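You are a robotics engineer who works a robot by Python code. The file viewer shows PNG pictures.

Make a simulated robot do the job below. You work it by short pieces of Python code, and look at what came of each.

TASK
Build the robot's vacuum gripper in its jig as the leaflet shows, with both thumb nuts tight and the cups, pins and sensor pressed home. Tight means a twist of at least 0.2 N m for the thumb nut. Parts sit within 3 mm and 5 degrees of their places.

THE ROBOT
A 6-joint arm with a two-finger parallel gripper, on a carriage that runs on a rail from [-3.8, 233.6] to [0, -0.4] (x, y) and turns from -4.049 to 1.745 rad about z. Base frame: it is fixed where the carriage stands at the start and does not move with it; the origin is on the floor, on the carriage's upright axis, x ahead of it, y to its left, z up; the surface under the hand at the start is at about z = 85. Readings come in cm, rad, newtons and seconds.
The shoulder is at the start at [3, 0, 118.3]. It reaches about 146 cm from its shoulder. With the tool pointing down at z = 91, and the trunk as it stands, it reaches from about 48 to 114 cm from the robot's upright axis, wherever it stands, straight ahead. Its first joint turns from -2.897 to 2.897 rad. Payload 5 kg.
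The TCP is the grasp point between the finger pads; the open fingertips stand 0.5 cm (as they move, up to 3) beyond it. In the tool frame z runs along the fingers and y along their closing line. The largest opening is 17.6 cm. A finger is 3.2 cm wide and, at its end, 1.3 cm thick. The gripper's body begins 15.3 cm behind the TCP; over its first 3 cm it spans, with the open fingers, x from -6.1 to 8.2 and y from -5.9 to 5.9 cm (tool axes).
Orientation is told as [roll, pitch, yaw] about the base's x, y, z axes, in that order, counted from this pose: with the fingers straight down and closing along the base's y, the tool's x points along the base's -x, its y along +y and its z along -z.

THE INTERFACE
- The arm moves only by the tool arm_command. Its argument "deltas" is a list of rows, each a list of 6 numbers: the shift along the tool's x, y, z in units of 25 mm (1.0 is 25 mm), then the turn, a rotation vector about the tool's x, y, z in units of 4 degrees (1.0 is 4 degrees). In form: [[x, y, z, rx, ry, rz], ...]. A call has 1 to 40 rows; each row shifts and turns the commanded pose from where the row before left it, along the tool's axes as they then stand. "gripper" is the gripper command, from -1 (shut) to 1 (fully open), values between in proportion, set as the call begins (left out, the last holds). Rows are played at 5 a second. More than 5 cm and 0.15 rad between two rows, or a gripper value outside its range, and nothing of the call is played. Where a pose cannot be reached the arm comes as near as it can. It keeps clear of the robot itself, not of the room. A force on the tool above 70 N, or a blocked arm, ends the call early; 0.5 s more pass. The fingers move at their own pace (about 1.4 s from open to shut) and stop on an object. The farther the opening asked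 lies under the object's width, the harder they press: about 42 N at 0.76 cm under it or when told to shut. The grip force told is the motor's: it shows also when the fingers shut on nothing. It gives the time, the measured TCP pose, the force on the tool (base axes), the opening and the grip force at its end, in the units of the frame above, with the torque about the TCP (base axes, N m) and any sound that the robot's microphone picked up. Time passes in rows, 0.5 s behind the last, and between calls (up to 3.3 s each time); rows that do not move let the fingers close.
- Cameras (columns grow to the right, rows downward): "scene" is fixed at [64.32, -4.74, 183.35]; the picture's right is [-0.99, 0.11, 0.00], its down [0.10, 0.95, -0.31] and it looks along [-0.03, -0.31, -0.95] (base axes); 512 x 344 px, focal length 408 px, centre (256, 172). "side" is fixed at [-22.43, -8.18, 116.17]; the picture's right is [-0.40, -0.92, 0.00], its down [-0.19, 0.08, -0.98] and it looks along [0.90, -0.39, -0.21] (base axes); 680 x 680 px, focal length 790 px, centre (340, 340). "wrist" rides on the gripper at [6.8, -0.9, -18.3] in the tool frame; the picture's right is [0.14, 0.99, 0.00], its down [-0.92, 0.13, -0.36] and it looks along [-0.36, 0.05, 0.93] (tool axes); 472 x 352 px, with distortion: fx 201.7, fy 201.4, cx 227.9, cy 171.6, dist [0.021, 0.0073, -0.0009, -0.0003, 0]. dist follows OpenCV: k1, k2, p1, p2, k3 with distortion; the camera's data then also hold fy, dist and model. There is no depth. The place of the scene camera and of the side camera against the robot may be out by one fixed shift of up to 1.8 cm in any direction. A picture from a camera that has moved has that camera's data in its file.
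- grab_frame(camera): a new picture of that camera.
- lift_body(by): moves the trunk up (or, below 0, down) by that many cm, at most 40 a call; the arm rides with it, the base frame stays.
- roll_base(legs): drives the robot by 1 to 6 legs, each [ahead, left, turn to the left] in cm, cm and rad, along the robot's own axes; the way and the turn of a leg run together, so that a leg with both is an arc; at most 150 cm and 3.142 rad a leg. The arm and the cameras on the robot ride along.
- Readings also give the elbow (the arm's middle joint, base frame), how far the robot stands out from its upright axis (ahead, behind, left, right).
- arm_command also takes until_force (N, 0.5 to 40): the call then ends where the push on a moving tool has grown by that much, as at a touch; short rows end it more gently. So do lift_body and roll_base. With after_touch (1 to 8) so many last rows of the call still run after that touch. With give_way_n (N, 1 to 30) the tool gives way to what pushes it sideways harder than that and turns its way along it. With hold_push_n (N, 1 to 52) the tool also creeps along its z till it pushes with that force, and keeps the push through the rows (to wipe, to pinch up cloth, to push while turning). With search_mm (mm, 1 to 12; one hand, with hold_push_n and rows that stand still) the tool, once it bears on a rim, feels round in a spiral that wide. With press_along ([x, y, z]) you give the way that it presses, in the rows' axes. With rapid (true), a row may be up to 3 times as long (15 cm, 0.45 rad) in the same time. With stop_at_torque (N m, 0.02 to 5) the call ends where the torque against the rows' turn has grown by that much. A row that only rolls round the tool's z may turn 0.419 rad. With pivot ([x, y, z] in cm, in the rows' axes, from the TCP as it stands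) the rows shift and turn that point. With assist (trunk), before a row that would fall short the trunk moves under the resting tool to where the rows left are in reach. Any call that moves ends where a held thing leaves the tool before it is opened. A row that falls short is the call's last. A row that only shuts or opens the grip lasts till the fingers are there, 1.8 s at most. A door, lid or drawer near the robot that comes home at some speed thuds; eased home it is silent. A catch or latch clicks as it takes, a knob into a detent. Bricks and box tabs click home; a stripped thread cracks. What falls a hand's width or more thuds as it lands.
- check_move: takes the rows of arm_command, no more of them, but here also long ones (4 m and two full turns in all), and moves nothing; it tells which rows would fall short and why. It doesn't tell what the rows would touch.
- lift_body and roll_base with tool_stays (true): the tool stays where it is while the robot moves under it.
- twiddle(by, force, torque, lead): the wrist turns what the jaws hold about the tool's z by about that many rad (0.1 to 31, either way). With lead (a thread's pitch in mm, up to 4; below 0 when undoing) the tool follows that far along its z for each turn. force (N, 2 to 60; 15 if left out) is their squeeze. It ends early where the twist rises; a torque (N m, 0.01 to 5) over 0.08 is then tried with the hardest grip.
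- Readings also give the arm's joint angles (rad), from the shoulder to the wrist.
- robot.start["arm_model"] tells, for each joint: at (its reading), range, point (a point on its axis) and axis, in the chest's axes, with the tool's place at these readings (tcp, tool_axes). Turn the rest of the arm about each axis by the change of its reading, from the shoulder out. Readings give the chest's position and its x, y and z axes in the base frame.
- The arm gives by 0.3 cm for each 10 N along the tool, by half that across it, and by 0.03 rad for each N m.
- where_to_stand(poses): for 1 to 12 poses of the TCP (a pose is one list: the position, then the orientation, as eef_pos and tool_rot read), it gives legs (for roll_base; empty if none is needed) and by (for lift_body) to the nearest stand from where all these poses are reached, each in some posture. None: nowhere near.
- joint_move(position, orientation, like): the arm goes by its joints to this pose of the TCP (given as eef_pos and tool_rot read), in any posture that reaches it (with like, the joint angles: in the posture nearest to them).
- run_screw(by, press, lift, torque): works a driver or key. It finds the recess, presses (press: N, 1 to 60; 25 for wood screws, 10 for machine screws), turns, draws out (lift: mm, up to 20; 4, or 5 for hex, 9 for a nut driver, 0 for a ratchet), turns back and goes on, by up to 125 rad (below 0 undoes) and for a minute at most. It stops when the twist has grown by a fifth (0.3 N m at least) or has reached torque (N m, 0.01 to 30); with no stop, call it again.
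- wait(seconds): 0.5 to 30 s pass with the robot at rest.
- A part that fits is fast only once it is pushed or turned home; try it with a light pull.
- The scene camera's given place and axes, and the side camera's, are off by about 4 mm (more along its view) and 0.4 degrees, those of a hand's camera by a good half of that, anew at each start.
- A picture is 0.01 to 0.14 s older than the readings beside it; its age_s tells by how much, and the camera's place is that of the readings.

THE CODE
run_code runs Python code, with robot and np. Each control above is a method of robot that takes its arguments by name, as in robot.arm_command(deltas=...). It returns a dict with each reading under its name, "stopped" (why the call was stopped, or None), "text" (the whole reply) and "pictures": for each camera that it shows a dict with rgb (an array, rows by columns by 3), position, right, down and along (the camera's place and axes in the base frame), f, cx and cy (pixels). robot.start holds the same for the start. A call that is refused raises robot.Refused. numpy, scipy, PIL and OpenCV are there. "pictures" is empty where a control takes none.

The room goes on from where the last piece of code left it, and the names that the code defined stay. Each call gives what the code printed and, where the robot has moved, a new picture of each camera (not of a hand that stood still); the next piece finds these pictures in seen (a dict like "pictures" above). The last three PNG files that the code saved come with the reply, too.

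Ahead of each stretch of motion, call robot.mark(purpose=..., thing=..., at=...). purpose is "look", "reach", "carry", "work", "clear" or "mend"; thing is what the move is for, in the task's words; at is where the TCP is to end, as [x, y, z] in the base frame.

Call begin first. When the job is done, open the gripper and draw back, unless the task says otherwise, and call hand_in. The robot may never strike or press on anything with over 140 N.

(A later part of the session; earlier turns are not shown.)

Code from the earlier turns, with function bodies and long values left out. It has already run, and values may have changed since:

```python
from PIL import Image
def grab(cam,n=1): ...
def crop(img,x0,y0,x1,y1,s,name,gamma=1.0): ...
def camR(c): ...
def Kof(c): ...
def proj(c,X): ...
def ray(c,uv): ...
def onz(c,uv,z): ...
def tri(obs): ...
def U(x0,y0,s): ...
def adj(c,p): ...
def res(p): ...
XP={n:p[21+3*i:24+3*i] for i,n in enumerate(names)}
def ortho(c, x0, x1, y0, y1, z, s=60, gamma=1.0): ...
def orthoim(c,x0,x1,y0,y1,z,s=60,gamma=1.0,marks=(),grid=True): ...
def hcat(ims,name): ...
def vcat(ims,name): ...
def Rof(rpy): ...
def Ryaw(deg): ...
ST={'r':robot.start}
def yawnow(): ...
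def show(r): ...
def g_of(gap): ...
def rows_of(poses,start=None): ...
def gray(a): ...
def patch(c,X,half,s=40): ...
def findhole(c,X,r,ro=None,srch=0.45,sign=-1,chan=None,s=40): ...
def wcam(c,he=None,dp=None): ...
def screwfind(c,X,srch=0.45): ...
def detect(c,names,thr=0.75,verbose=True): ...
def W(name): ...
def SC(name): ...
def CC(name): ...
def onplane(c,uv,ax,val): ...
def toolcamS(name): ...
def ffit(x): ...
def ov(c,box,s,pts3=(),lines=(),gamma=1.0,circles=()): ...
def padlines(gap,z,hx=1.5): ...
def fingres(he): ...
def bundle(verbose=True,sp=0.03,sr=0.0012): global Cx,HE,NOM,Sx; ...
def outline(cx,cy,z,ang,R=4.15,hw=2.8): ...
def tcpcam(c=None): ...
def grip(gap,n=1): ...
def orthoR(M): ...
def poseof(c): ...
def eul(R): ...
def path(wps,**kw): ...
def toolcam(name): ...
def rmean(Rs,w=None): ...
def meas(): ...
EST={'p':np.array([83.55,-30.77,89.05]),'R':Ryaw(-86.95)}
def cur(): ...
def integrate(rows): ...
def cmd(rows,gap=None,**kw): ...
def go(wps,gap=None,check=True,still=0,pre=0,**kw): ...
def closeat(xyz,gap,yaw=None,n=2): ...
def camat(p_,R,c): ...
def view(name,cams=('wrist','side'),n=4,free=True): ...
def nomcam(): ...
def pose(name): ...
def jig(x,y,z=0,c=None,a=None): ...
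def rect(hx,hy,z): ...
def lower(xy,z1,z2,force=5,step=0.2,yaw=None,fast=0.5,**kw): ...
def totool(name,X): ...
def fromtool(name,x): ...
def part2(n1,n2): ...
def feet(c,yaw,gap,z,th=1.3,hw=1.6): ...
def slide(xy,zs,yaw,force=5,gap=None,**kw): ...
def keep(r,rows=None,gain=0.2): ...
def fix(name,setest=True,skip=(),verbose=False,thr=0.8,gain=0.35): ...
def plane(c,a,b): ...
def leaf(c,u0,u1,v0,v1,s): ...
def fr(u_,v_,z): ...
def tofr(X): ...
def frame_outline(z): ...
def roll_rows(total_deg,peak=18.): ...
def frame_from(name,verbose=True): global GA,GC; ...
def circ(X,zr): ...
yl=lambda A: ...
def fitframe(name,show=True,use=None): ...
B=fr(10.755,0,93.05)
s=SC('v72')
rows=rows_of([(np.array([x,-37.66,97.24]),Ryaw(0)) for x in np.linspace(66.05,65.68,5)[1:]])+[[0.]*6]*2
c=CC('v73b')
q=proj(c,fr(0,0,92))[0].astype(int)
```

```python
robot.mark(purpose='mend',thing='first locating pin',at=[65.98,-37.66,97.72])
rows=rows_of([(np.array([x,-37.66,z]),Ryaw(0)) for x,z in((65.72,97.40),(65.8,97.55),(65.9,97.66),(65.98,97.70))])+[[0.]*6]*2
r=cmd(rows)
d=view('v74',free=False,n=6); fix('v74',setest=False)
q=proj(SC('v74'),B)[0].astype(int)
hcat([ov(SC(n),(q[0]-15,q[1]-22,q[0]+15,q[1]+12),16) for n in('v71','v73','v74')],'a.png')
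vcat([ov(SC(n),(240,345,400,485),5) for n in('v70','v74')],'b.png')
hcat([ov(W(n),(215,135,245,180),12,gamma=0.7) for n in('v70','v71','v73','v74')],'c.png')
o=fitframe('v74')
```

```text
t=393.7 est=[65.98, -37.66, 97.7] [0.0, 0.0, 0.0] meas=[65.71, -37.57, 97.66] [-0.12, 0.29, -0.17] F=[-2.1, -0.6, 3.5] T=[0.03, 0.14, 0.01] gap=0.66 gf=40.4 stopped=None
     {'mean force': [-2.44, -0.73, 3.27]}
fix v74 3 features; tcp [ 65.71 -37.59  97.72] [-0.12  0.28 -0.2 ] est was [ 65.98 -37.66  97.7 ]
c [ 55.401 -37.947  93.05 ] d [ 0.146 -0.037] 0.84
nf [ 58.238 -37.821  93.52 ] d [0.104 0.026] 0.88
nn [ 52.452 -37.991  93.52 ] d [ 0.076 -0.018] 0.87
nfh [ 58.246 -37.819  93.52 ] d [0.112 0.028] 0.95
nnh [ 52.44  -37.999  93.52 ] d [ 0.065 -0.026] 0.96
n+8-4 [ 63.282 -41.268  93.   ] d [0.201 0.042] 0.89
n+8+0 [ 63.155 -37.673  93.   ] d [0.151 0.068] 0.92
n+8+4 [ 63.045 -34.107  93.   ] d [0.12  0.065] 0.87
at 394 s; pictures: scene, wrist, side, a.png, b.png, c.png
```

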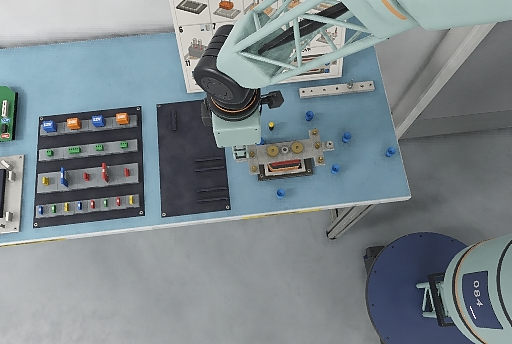

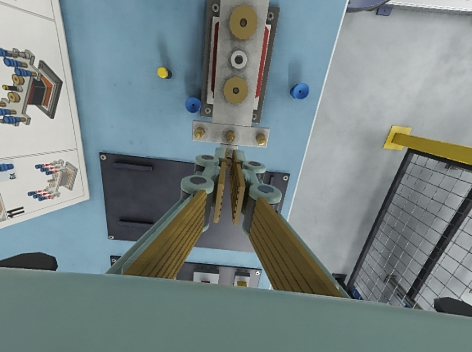

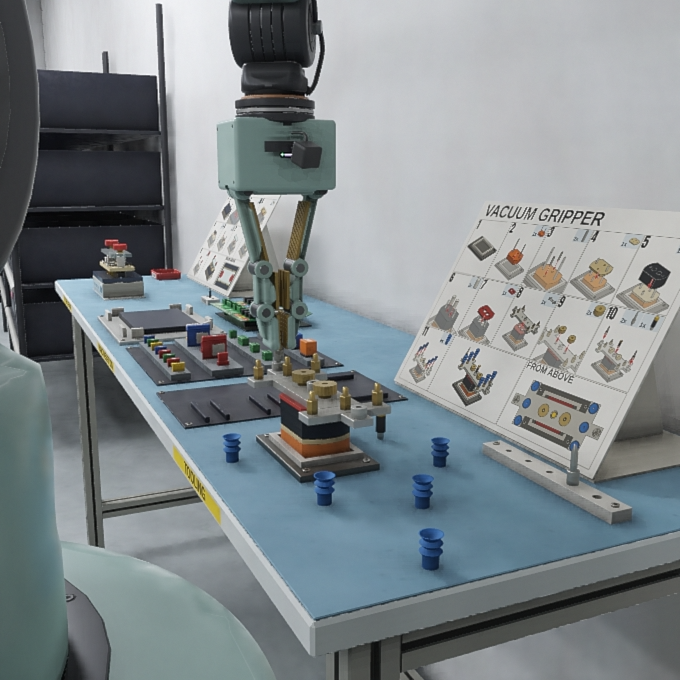

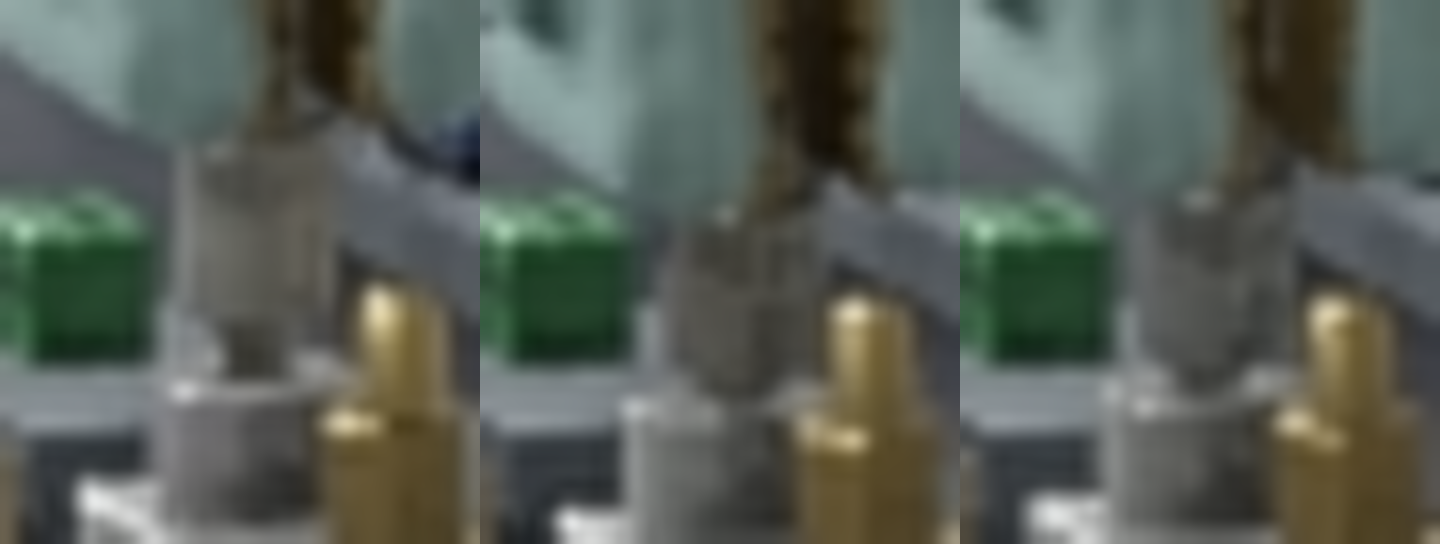

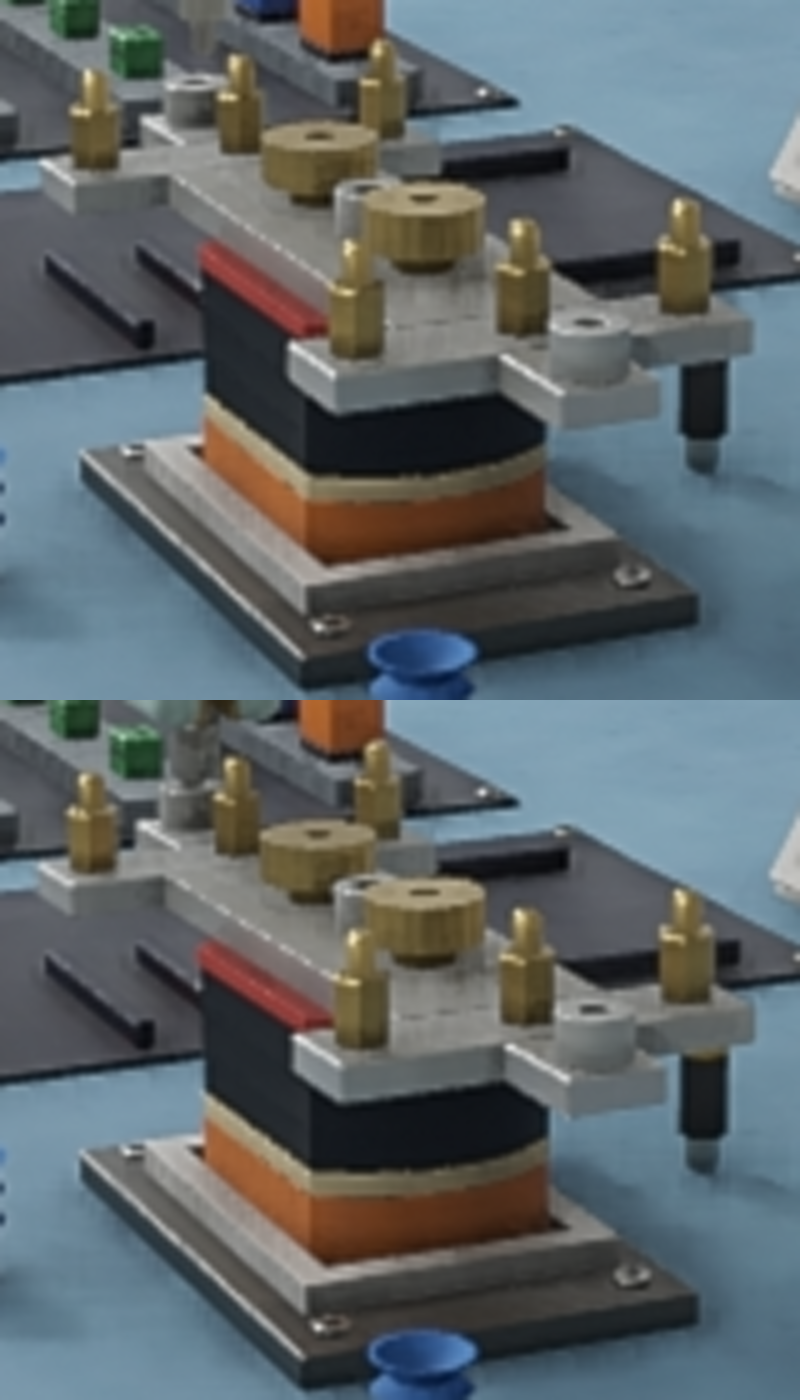

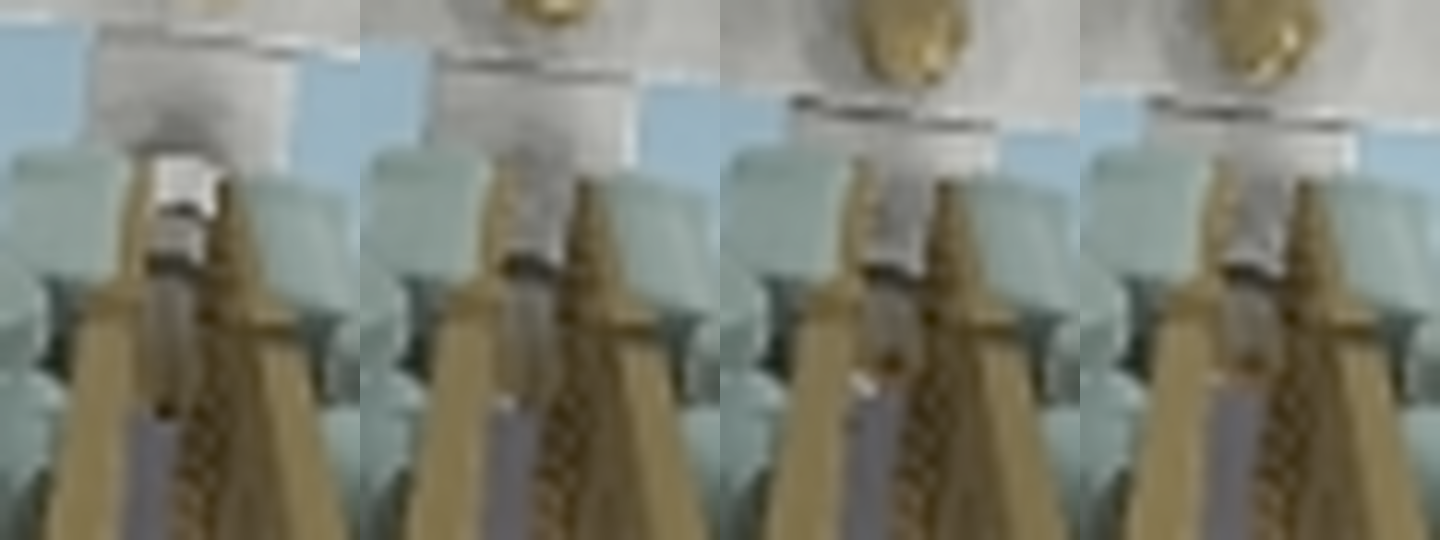

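```python
robot.mark(purpose='mend',thing='first locating pin',at=[65.9,-37.66,97.85])
EST['p']=np.array([65.85,-37.64,97.70])
r=go([(65.85,-37.66,97.95,-15),(65.9,-37.66,97.9,-90)],gap=2.6,pre=1)
d=view('v75',n=6); fix('v75')
q=proj(SC('v75'),B)[0].astype(int)
ov(SC('v75'),(q[0]-25,q[1]-40,q[0]+25,q[1]+14),16).save('a.png')
vcat([ov(SC(n),(240,345,400,485),5) for n in('v70','v75')],'b.png')
c=W('v75'); q=proj(c,B)[0].astype(int)
zr=[(93.05,0.86),(93.25,0.58),(94.55,0.58),(96.45,0.32)]
ov(c,(q[0]-30,q[1]-25,q[0]+45,q[1]+30),14,circles=circ(B,zr),pts3=[B+[0,0,4.2]]).save('c.png')
o=fitframe('v75')
```

```text
t=398.4 est=[65.88, -37.66, 97.9] [0.02, -0.04, -90.06] meas=[65.78, -37.65, 97.88] [0.11, -0.22, -90.29] F=[-0.4, -0.4, -0.6] T=[0.0, 0.0, -0.01] gap=2.59 gf=0.2 stopped=None
fix v75 5 features; tcp [ 65.87 -37.62  97.88] [ 6.000e-02 -1.300e-01 -9.024e+01] est was [ 65.88 -37.66  97.9 ]
c [ 55.249 -38.012  93.05 ] d [-0.006 -0.102] 0.84
nf [ 58.12  -37.866  93.52 ] d [-0.014 -0.019] 0.82
nn [ 52.331 -38.067  93.52 ] d [-0.045 -0.094] 0.78
nfh [ 58.069 -37.932  93.52 ] d [-0.065 -0.085] 0.96
nnh [ 52.259 -38.119  93.52 ] d [-0.116 -0.146] 0.96
p2 [ 44.447 -38.391  93.05 ] d [-0.056 -0.246] 0.95
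n+8+4 [ 62.871 -34.181  93.   ] d [-0.054 -0.009] 0.93
at 398 s; pictures: scene, wrist, side, a.png, b.png, c.png
```

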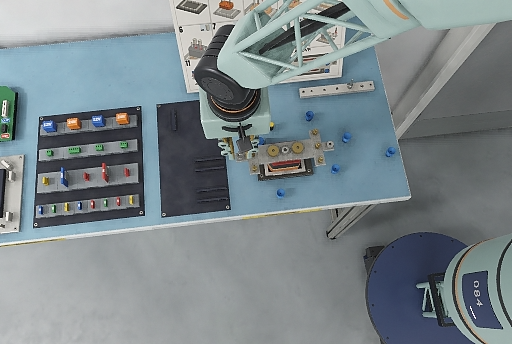

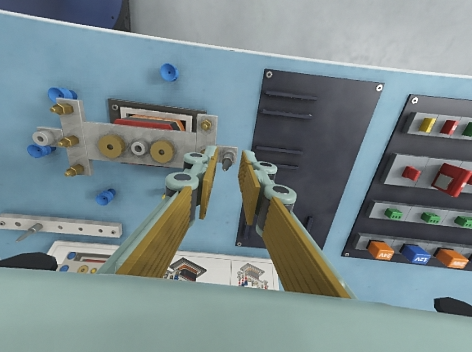

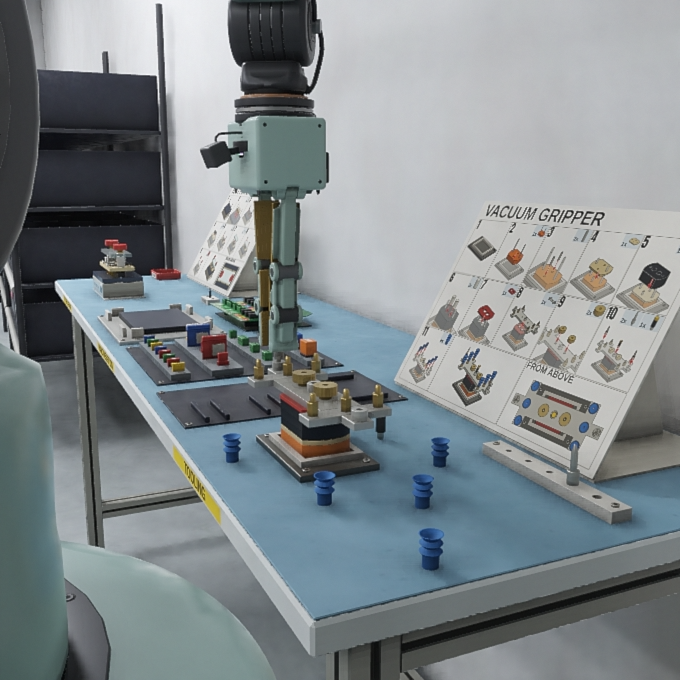

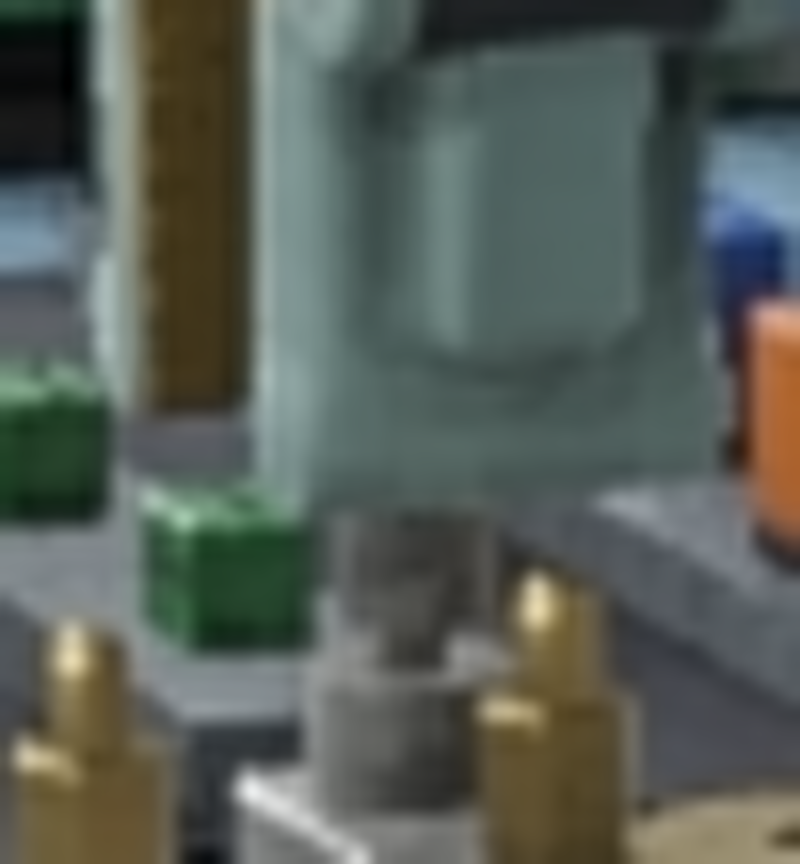

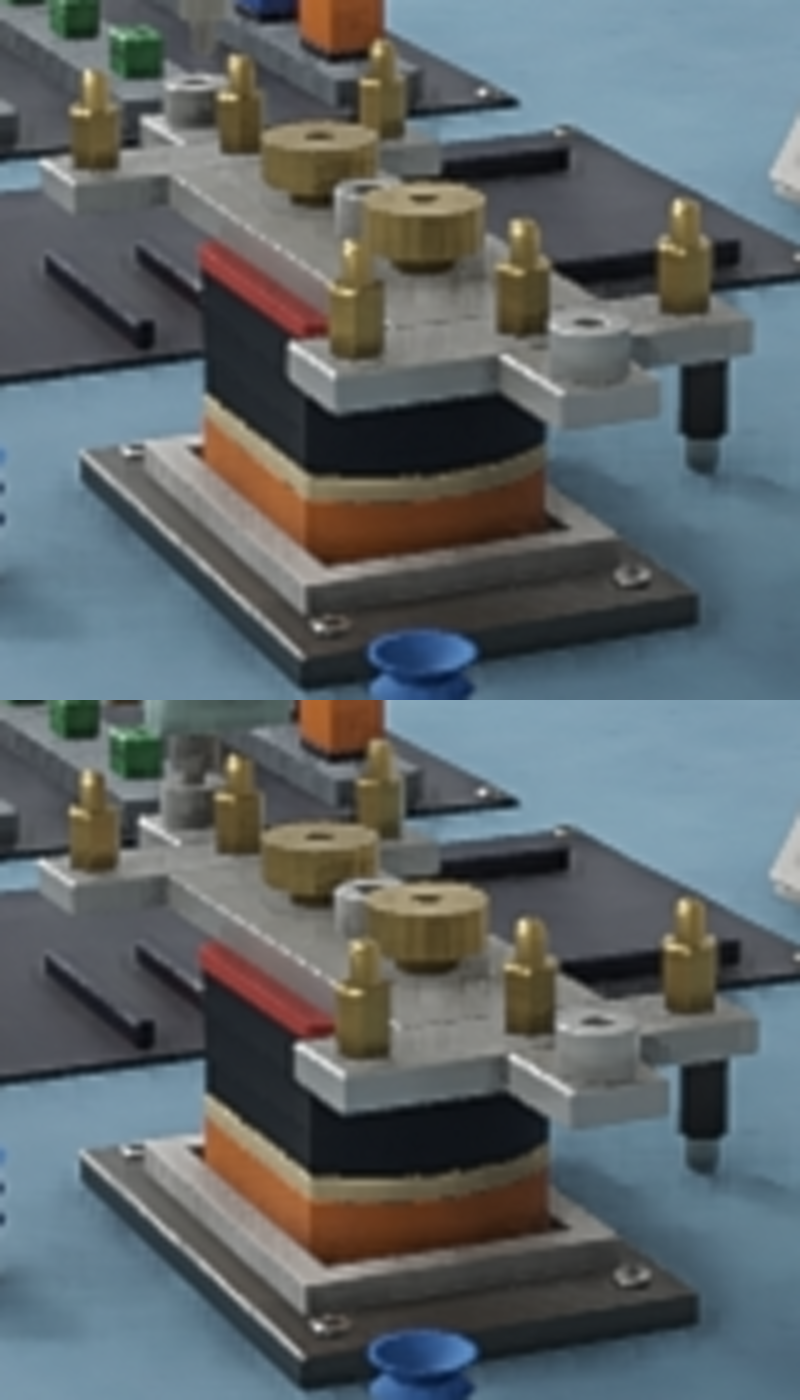

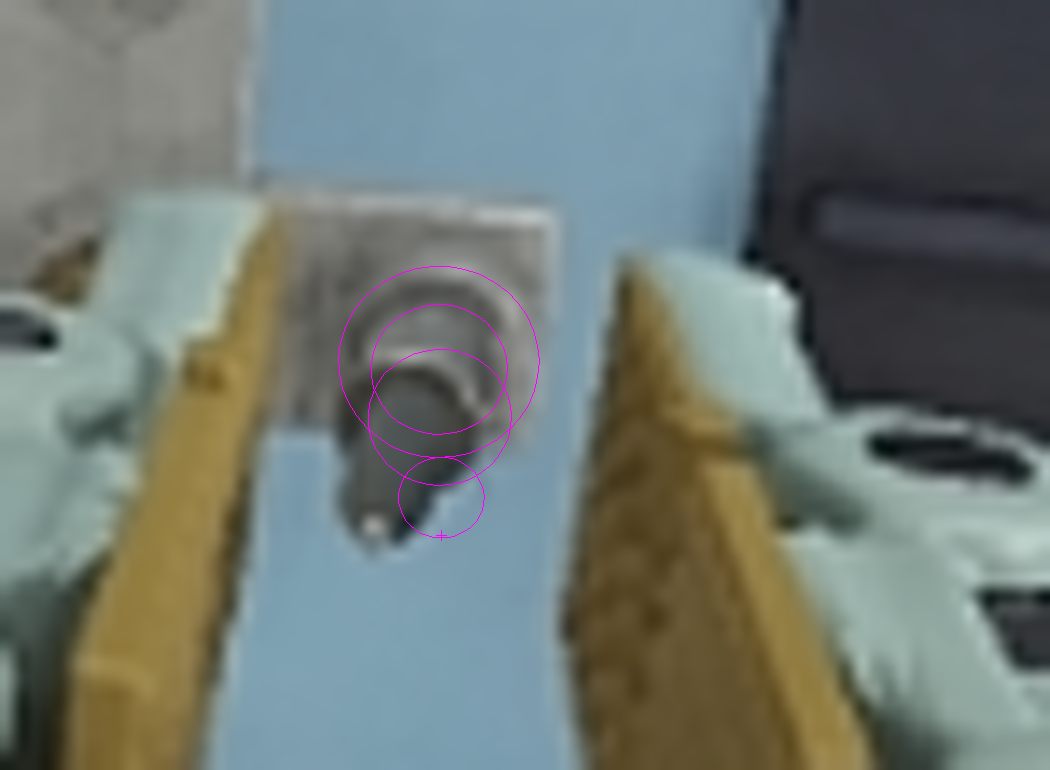

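```python
r=closeat([65.96,-37.63,97.92],0,yaw=-90)
robot.mark(purpose='work',thing='first locating pin',at=[65.85,-37.63,97.55])
def lean(x0,y0,z0,dx,dy,dz,yaw=-90,n=6,still=2,**kw):
    rows=rows_of([(np.array([x0+dx*min(1,1.3*k/n),y0+dy*min(1,1.3*k/n),z0+dz*k/n]),Ryaw(yaw)) for k in range(1,n+1)])+[[0.]*6]*still
    return cmd(rows,**kw)
r=lean(65.96,-37.63,97.92,-0.36,-0.01,-0.75)
d=view('v76',free=False,n=6); fix('v76',setest=False)
q=proj(SC('v76'),B)[0].astype(int)
hcat([ov(SC(n),(q[0]-15,q[1]-22,q[0]+15,q[1]+12),16) for n in('v71','v75','v76')],'a.png')
vcat([ov(SC(n),(240,345,400,485),5) for n in('v75','v76')],'b.png')
c=W('v76'); q=proj(c,B)[0].astype(int)
ov(c,(q[0]-30,q[1]-25,q[0]+45,q[1]+30),14).save('c.png')
```

```text
t=399.1 est=[65.94, -37.63, 97.93] [0.02, -0.05, -90.04] meas=[65.87, -37.62, 97.96] [0.09, -0.24, -90.22] F=[0.3, 0.7, 0.4] T=[-0.05, -0.01, 0.05] gap=0.66 gf=41.2 stopped=None
     {'mean force': [0.03, 0.06, -0.03]}
t=400.8 est=[65.6, -37.64, 97.17] [0.0, 0.0, -90.0] meas=[65.76, -37.67, 97.55] [0.56, -0.24, -89.61] F=[4.7, -0.2, 7.2] T=[-0.03, -0.28, -0.03] gap=0.66 gf=40.8 stopped=None
     {'mean force': [4.65, 0.08, 7.53], 'heard': 'snap'}
fix v76 5 features; tcp [ 65.81 -37.68  97.52] [  0.57  -0.22 -89.64] est was [ 65.6  -37.64  97.17]
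at 401 s; pictures: scene, wrist, side, a.png, b.png, c.png
```

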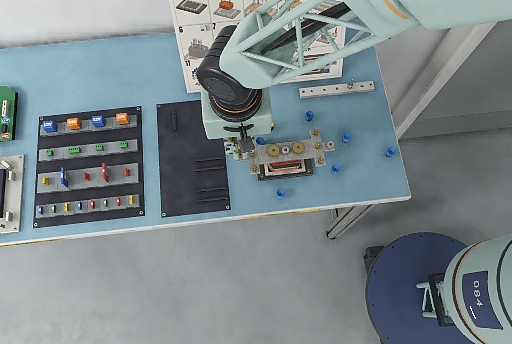

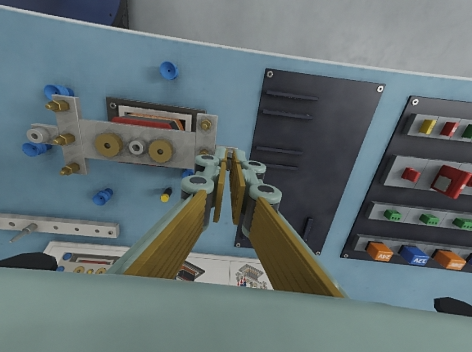

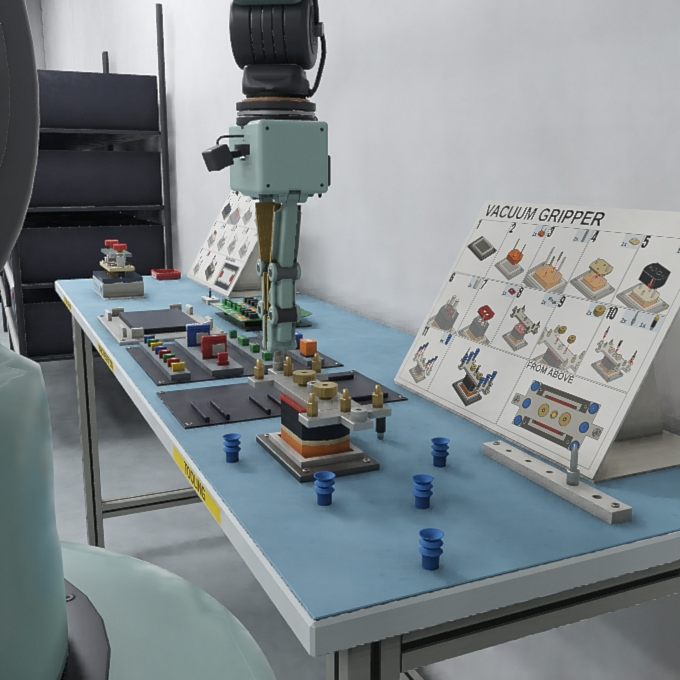

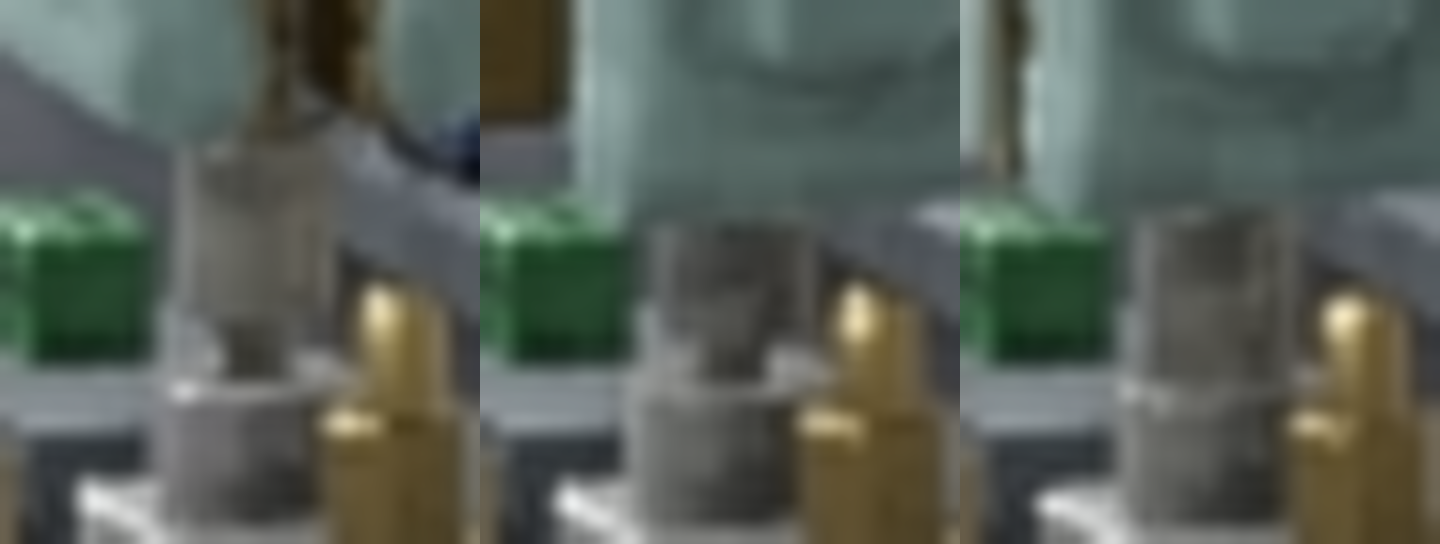

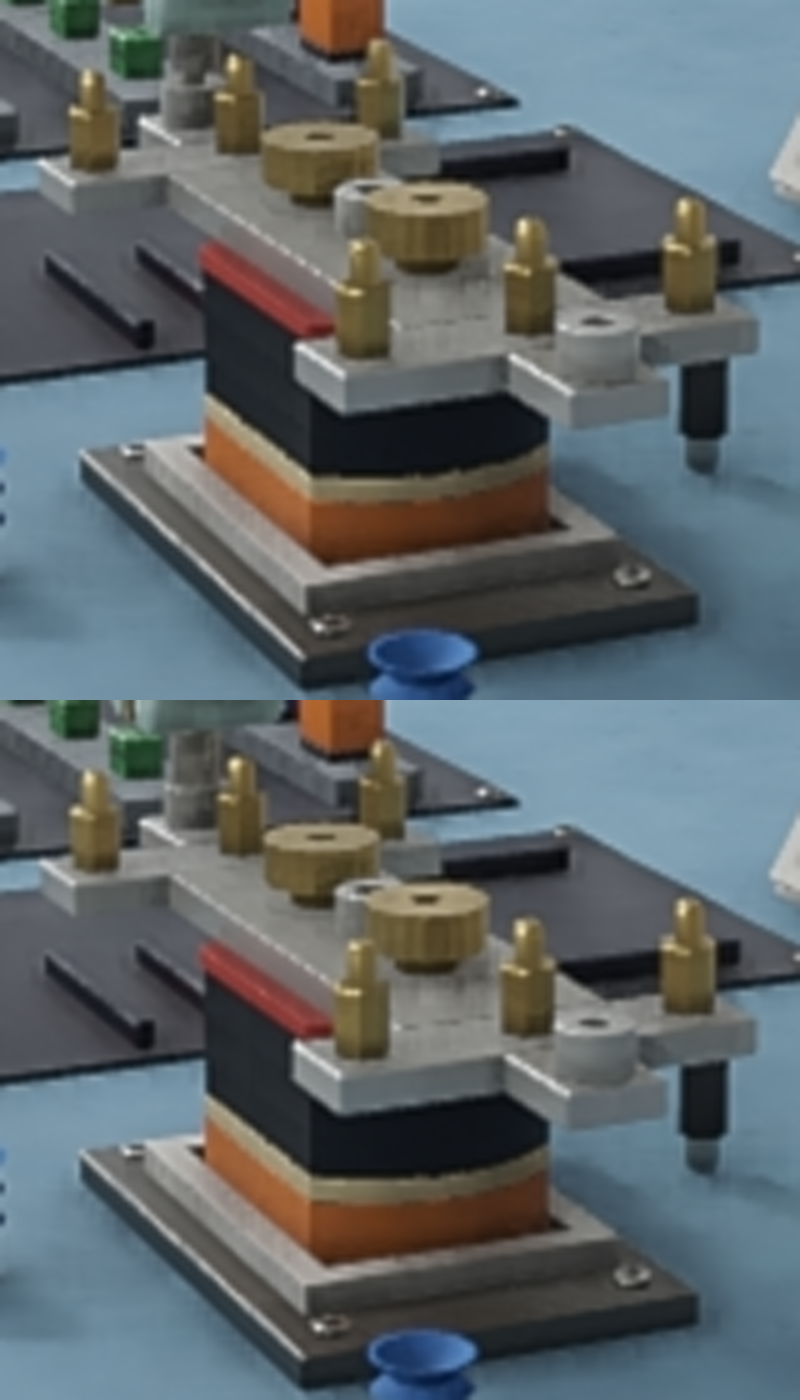

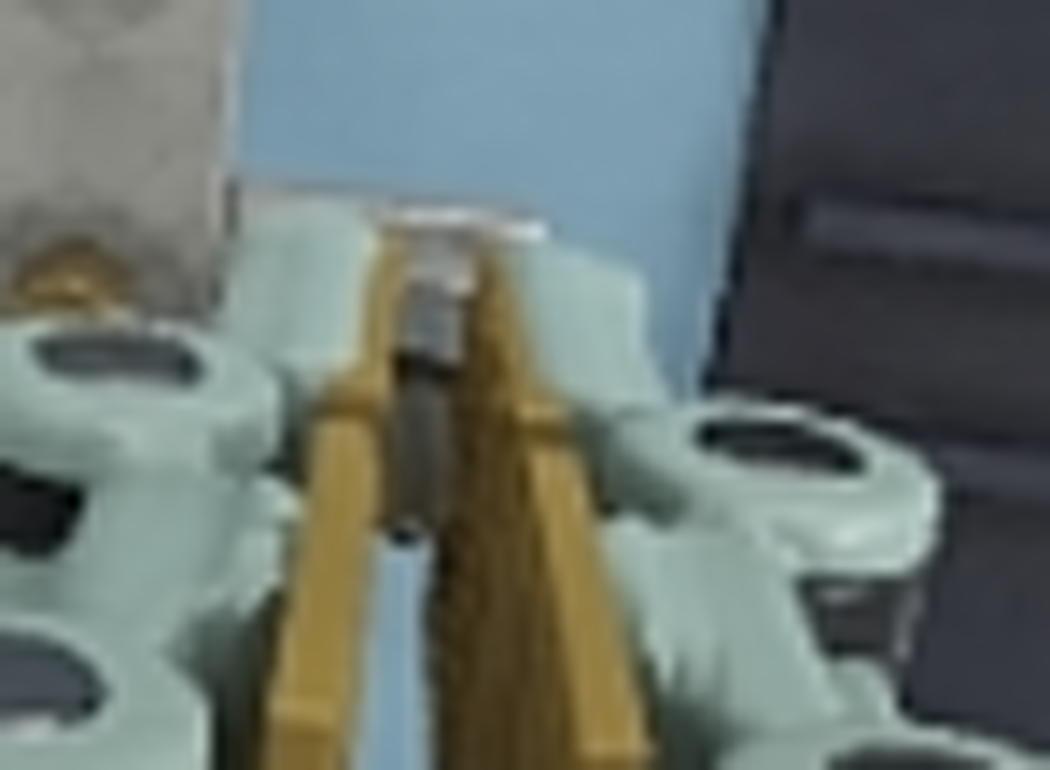

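```python
r=lean(65.6,-37.64,97.17,0.31,0.0,0.45,n=3,still=2)
d=view('v77',free=False,n=4)
q=proj(SC('v77'),B)[0].astype(int)
hcat([ov(SC(n),(q[0]-15,q[1]-22,q[0]+15,q[1]+12),16) for n in('v75','v76','v77')],'a.png')
```

```text
t=401.9 est=[65.9, -37.65, 97.61] [-0.05, -0.0, -89.95] meas=[65.86, -37.67, 97.58] [-0.24, -0.02, -89.73] F=[-2.4, -0.1, 0.2] T=[-0.03, 0.07, 0.02] gap=0.66 gf=40.4 stopped=None
     {'mean force': [-1.56, 0.22, 0.24]}
at 402 s; pictures: scene, wrist, side, a.png
```

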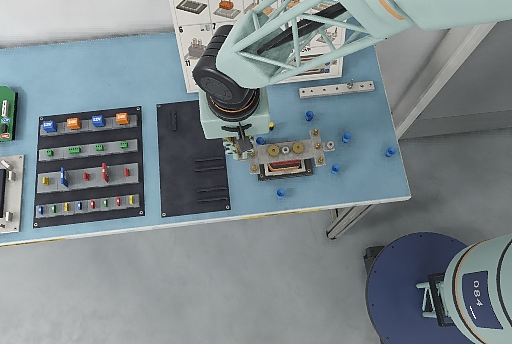

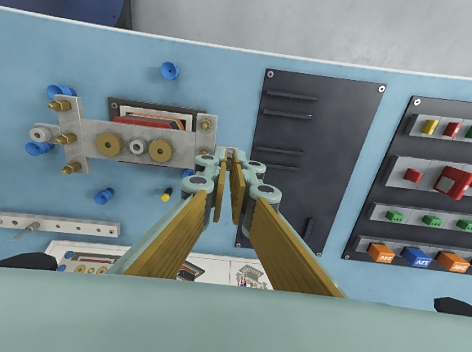

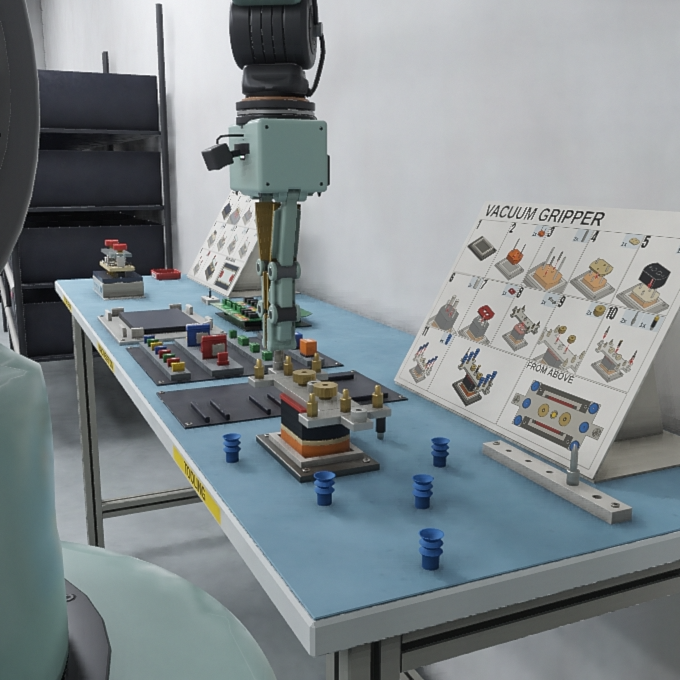

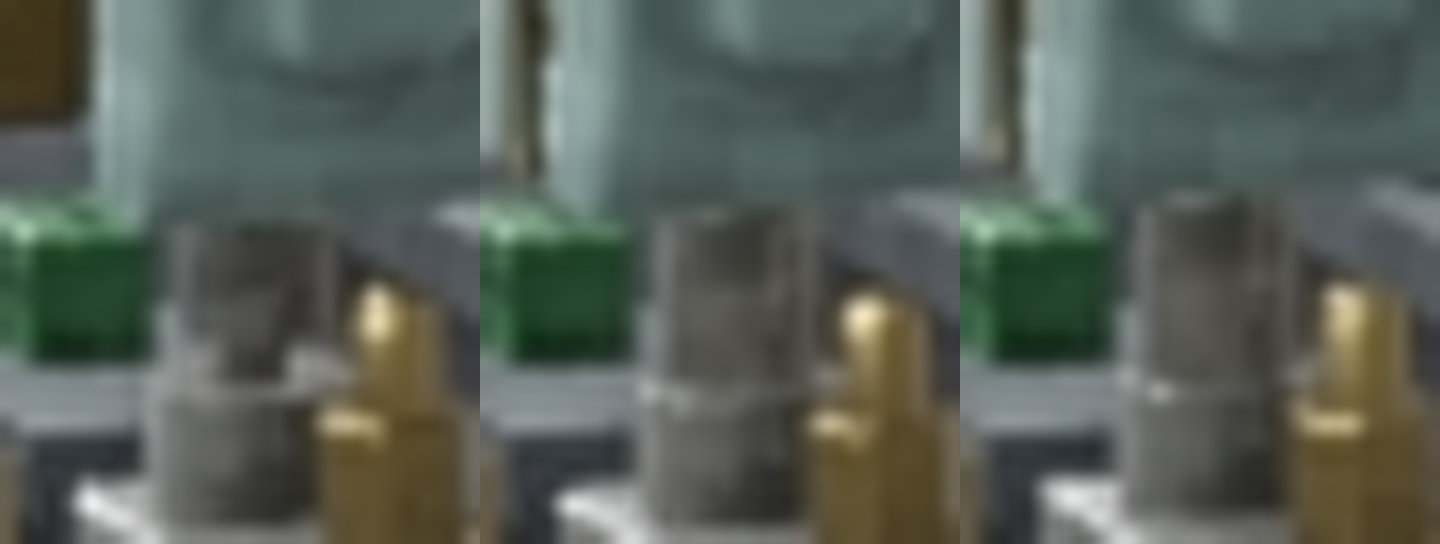

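```python
r=lean(65.9,-37.65,97.61,-0.03,0.0,0.12,n=1,still=2)
fz=r['mean force'][2]
d=view('v78',free=False,n=4)
q=proj(SC('v78'),B)[0].astype(int)
hcat([ov(SC(n),(q[0]-15,q[1]-22,q[0]+15,q[1]+12),16) for n in('v75','v77','v78')],'a.png')
if fz<-1.2:
    P=XP['pin2']
    robot.mark(purpose='clear',thing='first locating pin',at=[65.87,-37.65,101.2])
    robot.mark(purpose='reach',thing='second locating pin',at=[float(P[0]),float(P[1]),90.5])
    r=go([(65.87,-37.65,101.6,-90),(58,-44,101.0,-90),(P[0]+1.5,P[1]+1,96,-90),(P[0],P[1],94.5,-90),(P[0],P[1],92.5,-90)],gap=2.6,pre=1)
    d=view('v79'); fix('v79')
    c=W('v79'); q=proj(c,np.array([P[0],P[1],88]))[0].astype(int)
    zr=[(86.0,0.58),(87.3,0.58),(87.3,0.32),(89.2,0.32)]
    ov(c,(q[0]-50,q[1]-40,q[0]+50,q[1]+40),9,circles=circ(XP['pin2'],zr),pts3=[XP['pin2']]).save('b.png')
    ov(SC('v79'),(240,325,400,485),6).save('c.png')
```

```text
t=402.6 est=[65.86, -37.67, 97.75] [-0.01, -0.01, -89.94] meas=[65.81, -37.73, 97.82] [-0.07, -0.05, -89.72] F=[-1.9, 0.2, -0.7] T=[-0.02, 0.09, 0.0] gap=0.66 gf=40.6 stopped=None
     {'mean force': [-2.38, -0.39, -0.16]}
at 403 s; pictures: scene, wrist, side, a.png
```

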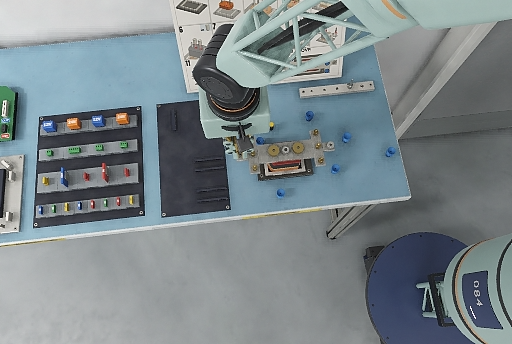

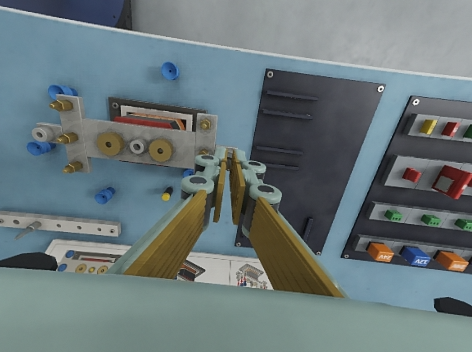

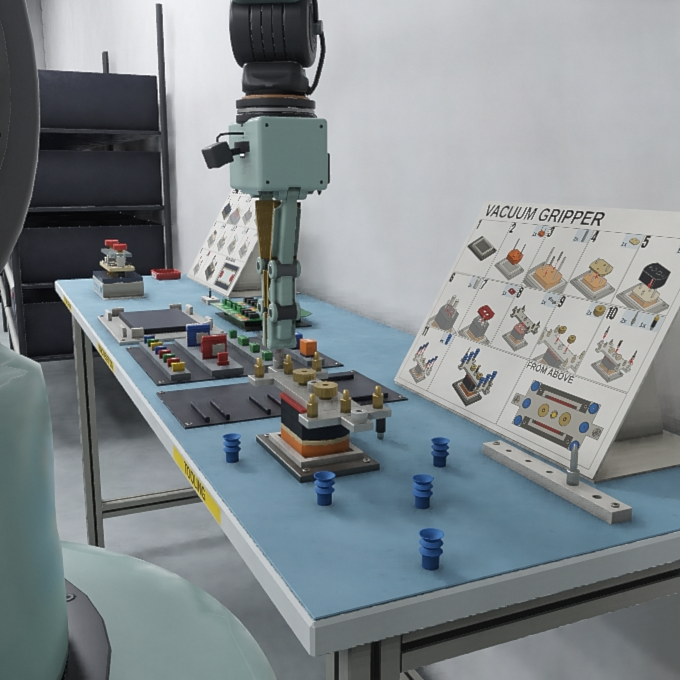

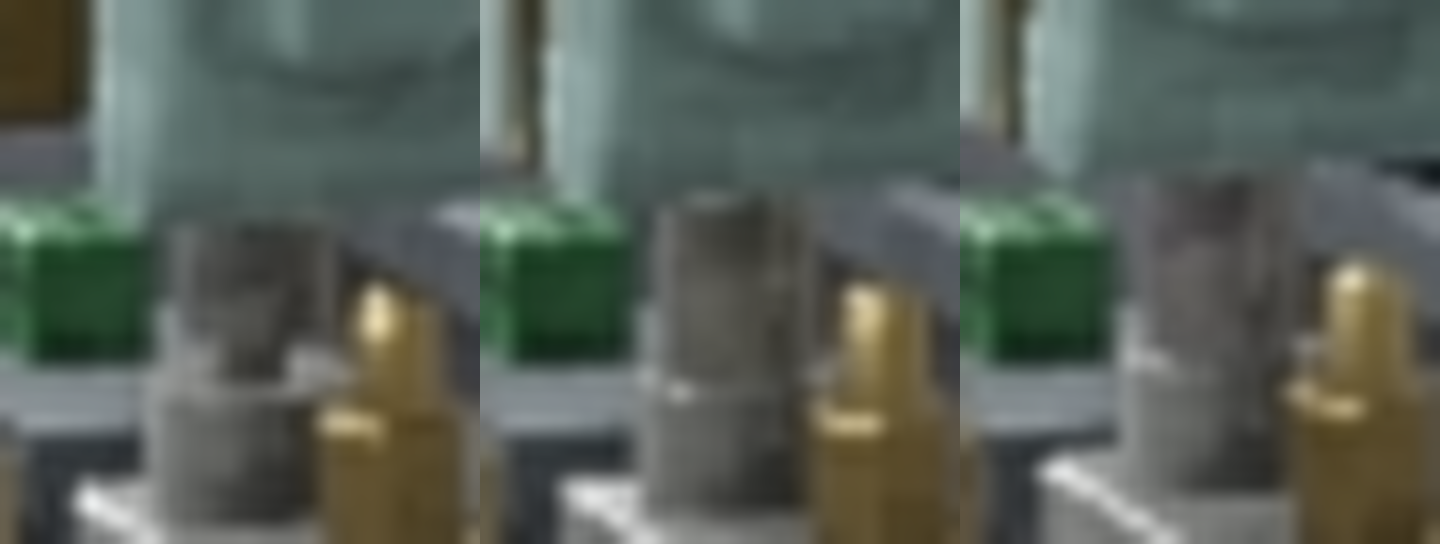

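```python
vcat([ov(SC(n),(240,345,400,485),5) for n in('v77','v78')],'b.png')
a=np.asarray(SC('v77')['rgb'],float); b=np.asarray(SC('v78')['rgb'],float)
df=np.clip(128+(b-a)*3,0,255).astype(np.uint8)
Image.fromarray(df[345:485,240:400]).resize((960,840),Image.BICUBIC).save('a.png')
print(ST['r']['text'])
```

```text
time: 402.6
eef_pos: [65.88, -37.69, 97.88]
tool_rot: [-0.002, 0.001, -1.566]
wrist_force: [-1.9, 0.2, -0.7]
mean force: [-2.38, -0.39, -0.16]
ft_torque: [-0.02, 0.09, 0.0]
finger_gap: 0.66
gripper_force: 40.6
joint angles: [0.539, 0.651, 0.0, 1.887, -0.003, 0.606, 1.028]
elbow: [39.72, -21.92, 167.06]
joints allow a turn about the tool's z of: [1.92, -4.014]
trunk travel left (down, up): [-15.0, 20.0]
robot x, y, heading: [0.35, -0.04, -0.006]
stands out: [73.1, 24.7, 256.8, 44.5]
chest position: [0.07, 0.03, 118.29]
chest axes: [[1.0, 0.0, 0.0], [0.0, 1.0, 0.0001], [0.0, -0.0001, 1.0]]
at 403 s; pictures: b.png, a.png
```

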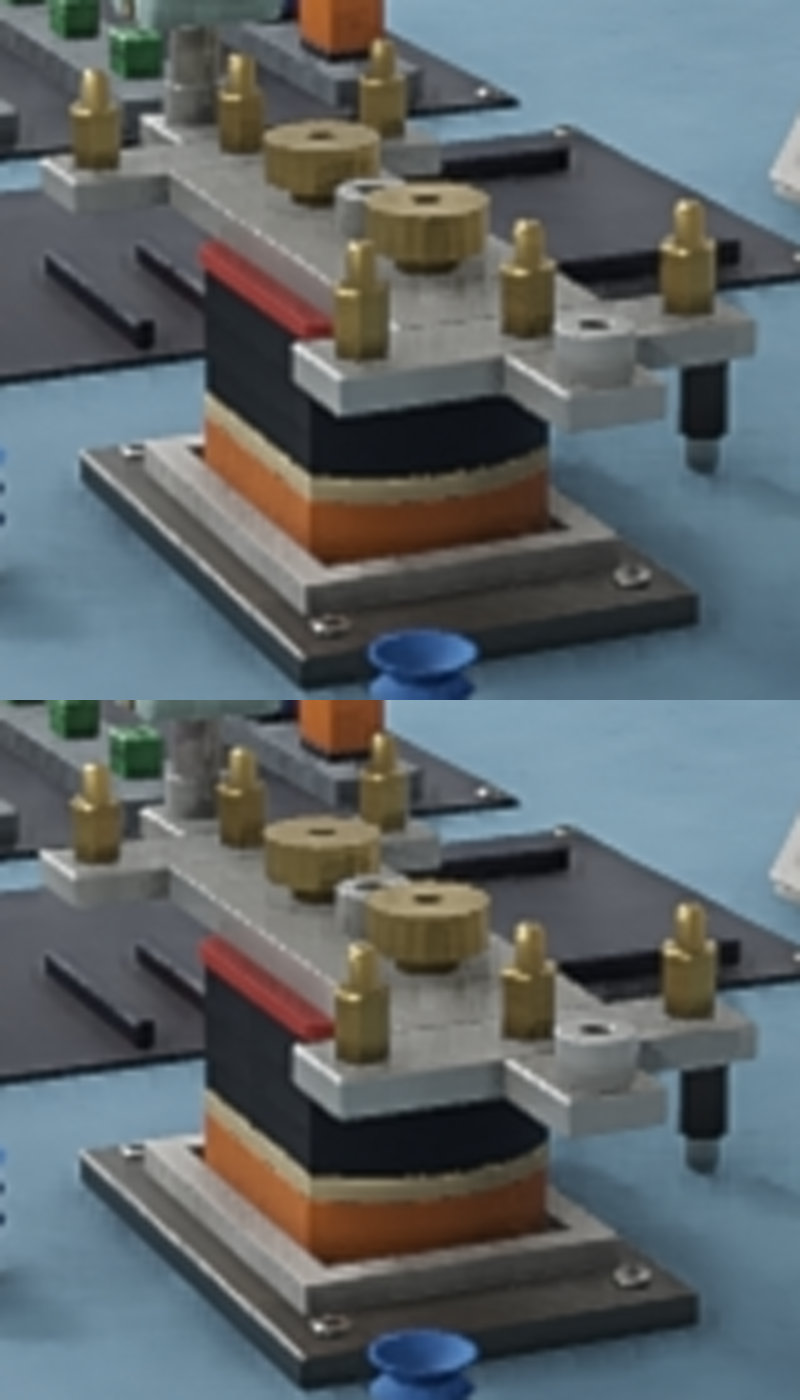

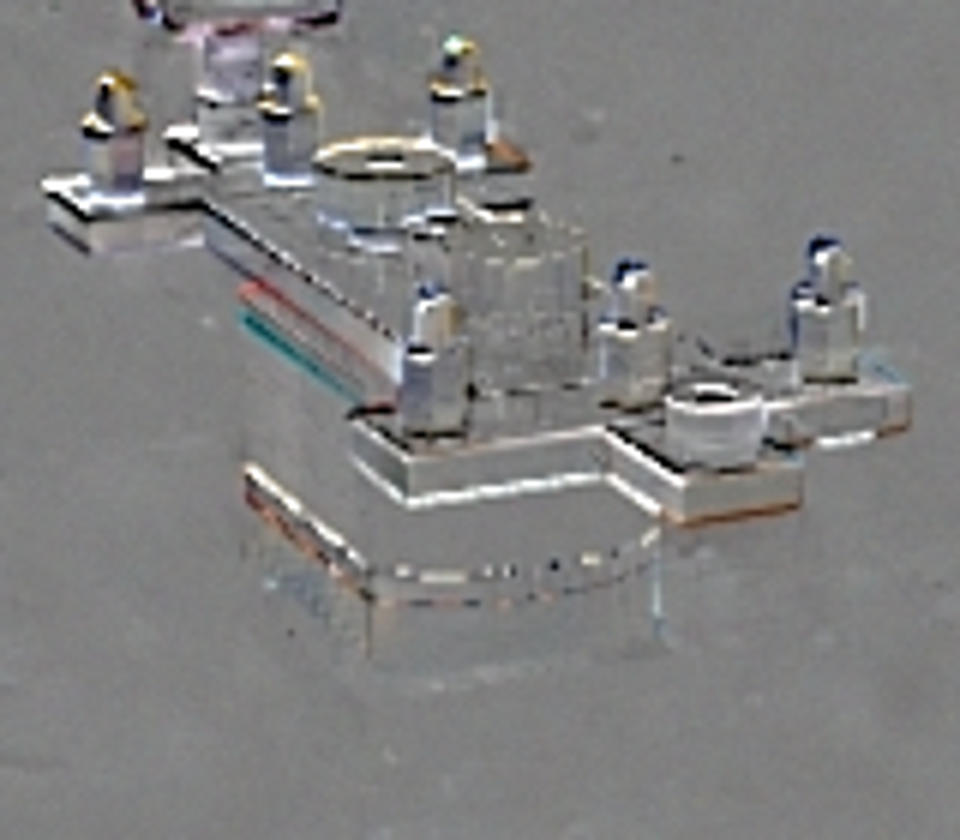

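```python
r=cmd(rows_of([(np.array([65.87,-37.68,97.55]),Ryaw(-90))]))
P=XP['pin2']
robot.mark(purpose='clear',thing='first locating pin',at=[65.87,-37.68,101.2])
robot.mark(purpose='reach',thing='second locating pin',at=[float(P[0]),float(P[1]),90.5])
r=go([(65.87,-37.68,101.6,-90),(58,-44,101.0,-90),(P[0]+1.5,P[1]+1,96,-90),(P[0],P[1],94.5,-90),(P[0],P[1],92.5,-90)],gap=2.6,pre=1)
d=view('v79'); fix('v79')
c=W('v79'); q=proj(c,np.array([P[0],P[1],88]))[0].astype(int)
zr=[(86.0,0.58),(87.3,0.58),(87.3,0.32),(89.2,0.32)]
ov(c,(q[0]-50,q[1]-40,q[0]+50,q[1]+40),9,circles=circ(XP['pin2'],zr),pts3=[XP['pin2']]).save('b.png')
ov(SC('v79'),(240,325,400,485),6).save('c.png')
```

```text
t=403.4 est=[65.88, -37.69, 97.56] [0.04, -0.01, -89.98] meas=[65.94, -37.73, 97.59] [0.18, -0.05, -89.92] F=[-0.5, 0.1, 0.0] T=[0.02, -0.01, 0.0] gap=0.66 gf=41.0 stopped=None
t=407.2 est=[35.19, -56.78, 92.51] [0.02, 0.0, -90.0] meas=[35.1, -56.71, 92.56] [0.12, 0.0, -89.99] F=[-0.3, -0.5, -1.2] T=[0.02, 0.02, 0.02] gap=2.61 gf=0.1 stopped=None
fix v79 4 features; tcp [ 35.21 -56.66  92.54] [ 1.100e-01  3.000e-02 -8.998e+01] est was [ 35.19 -56.78  92.51]
at 407 s; pictures: scene, wrist, side, b.png, c.png
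```

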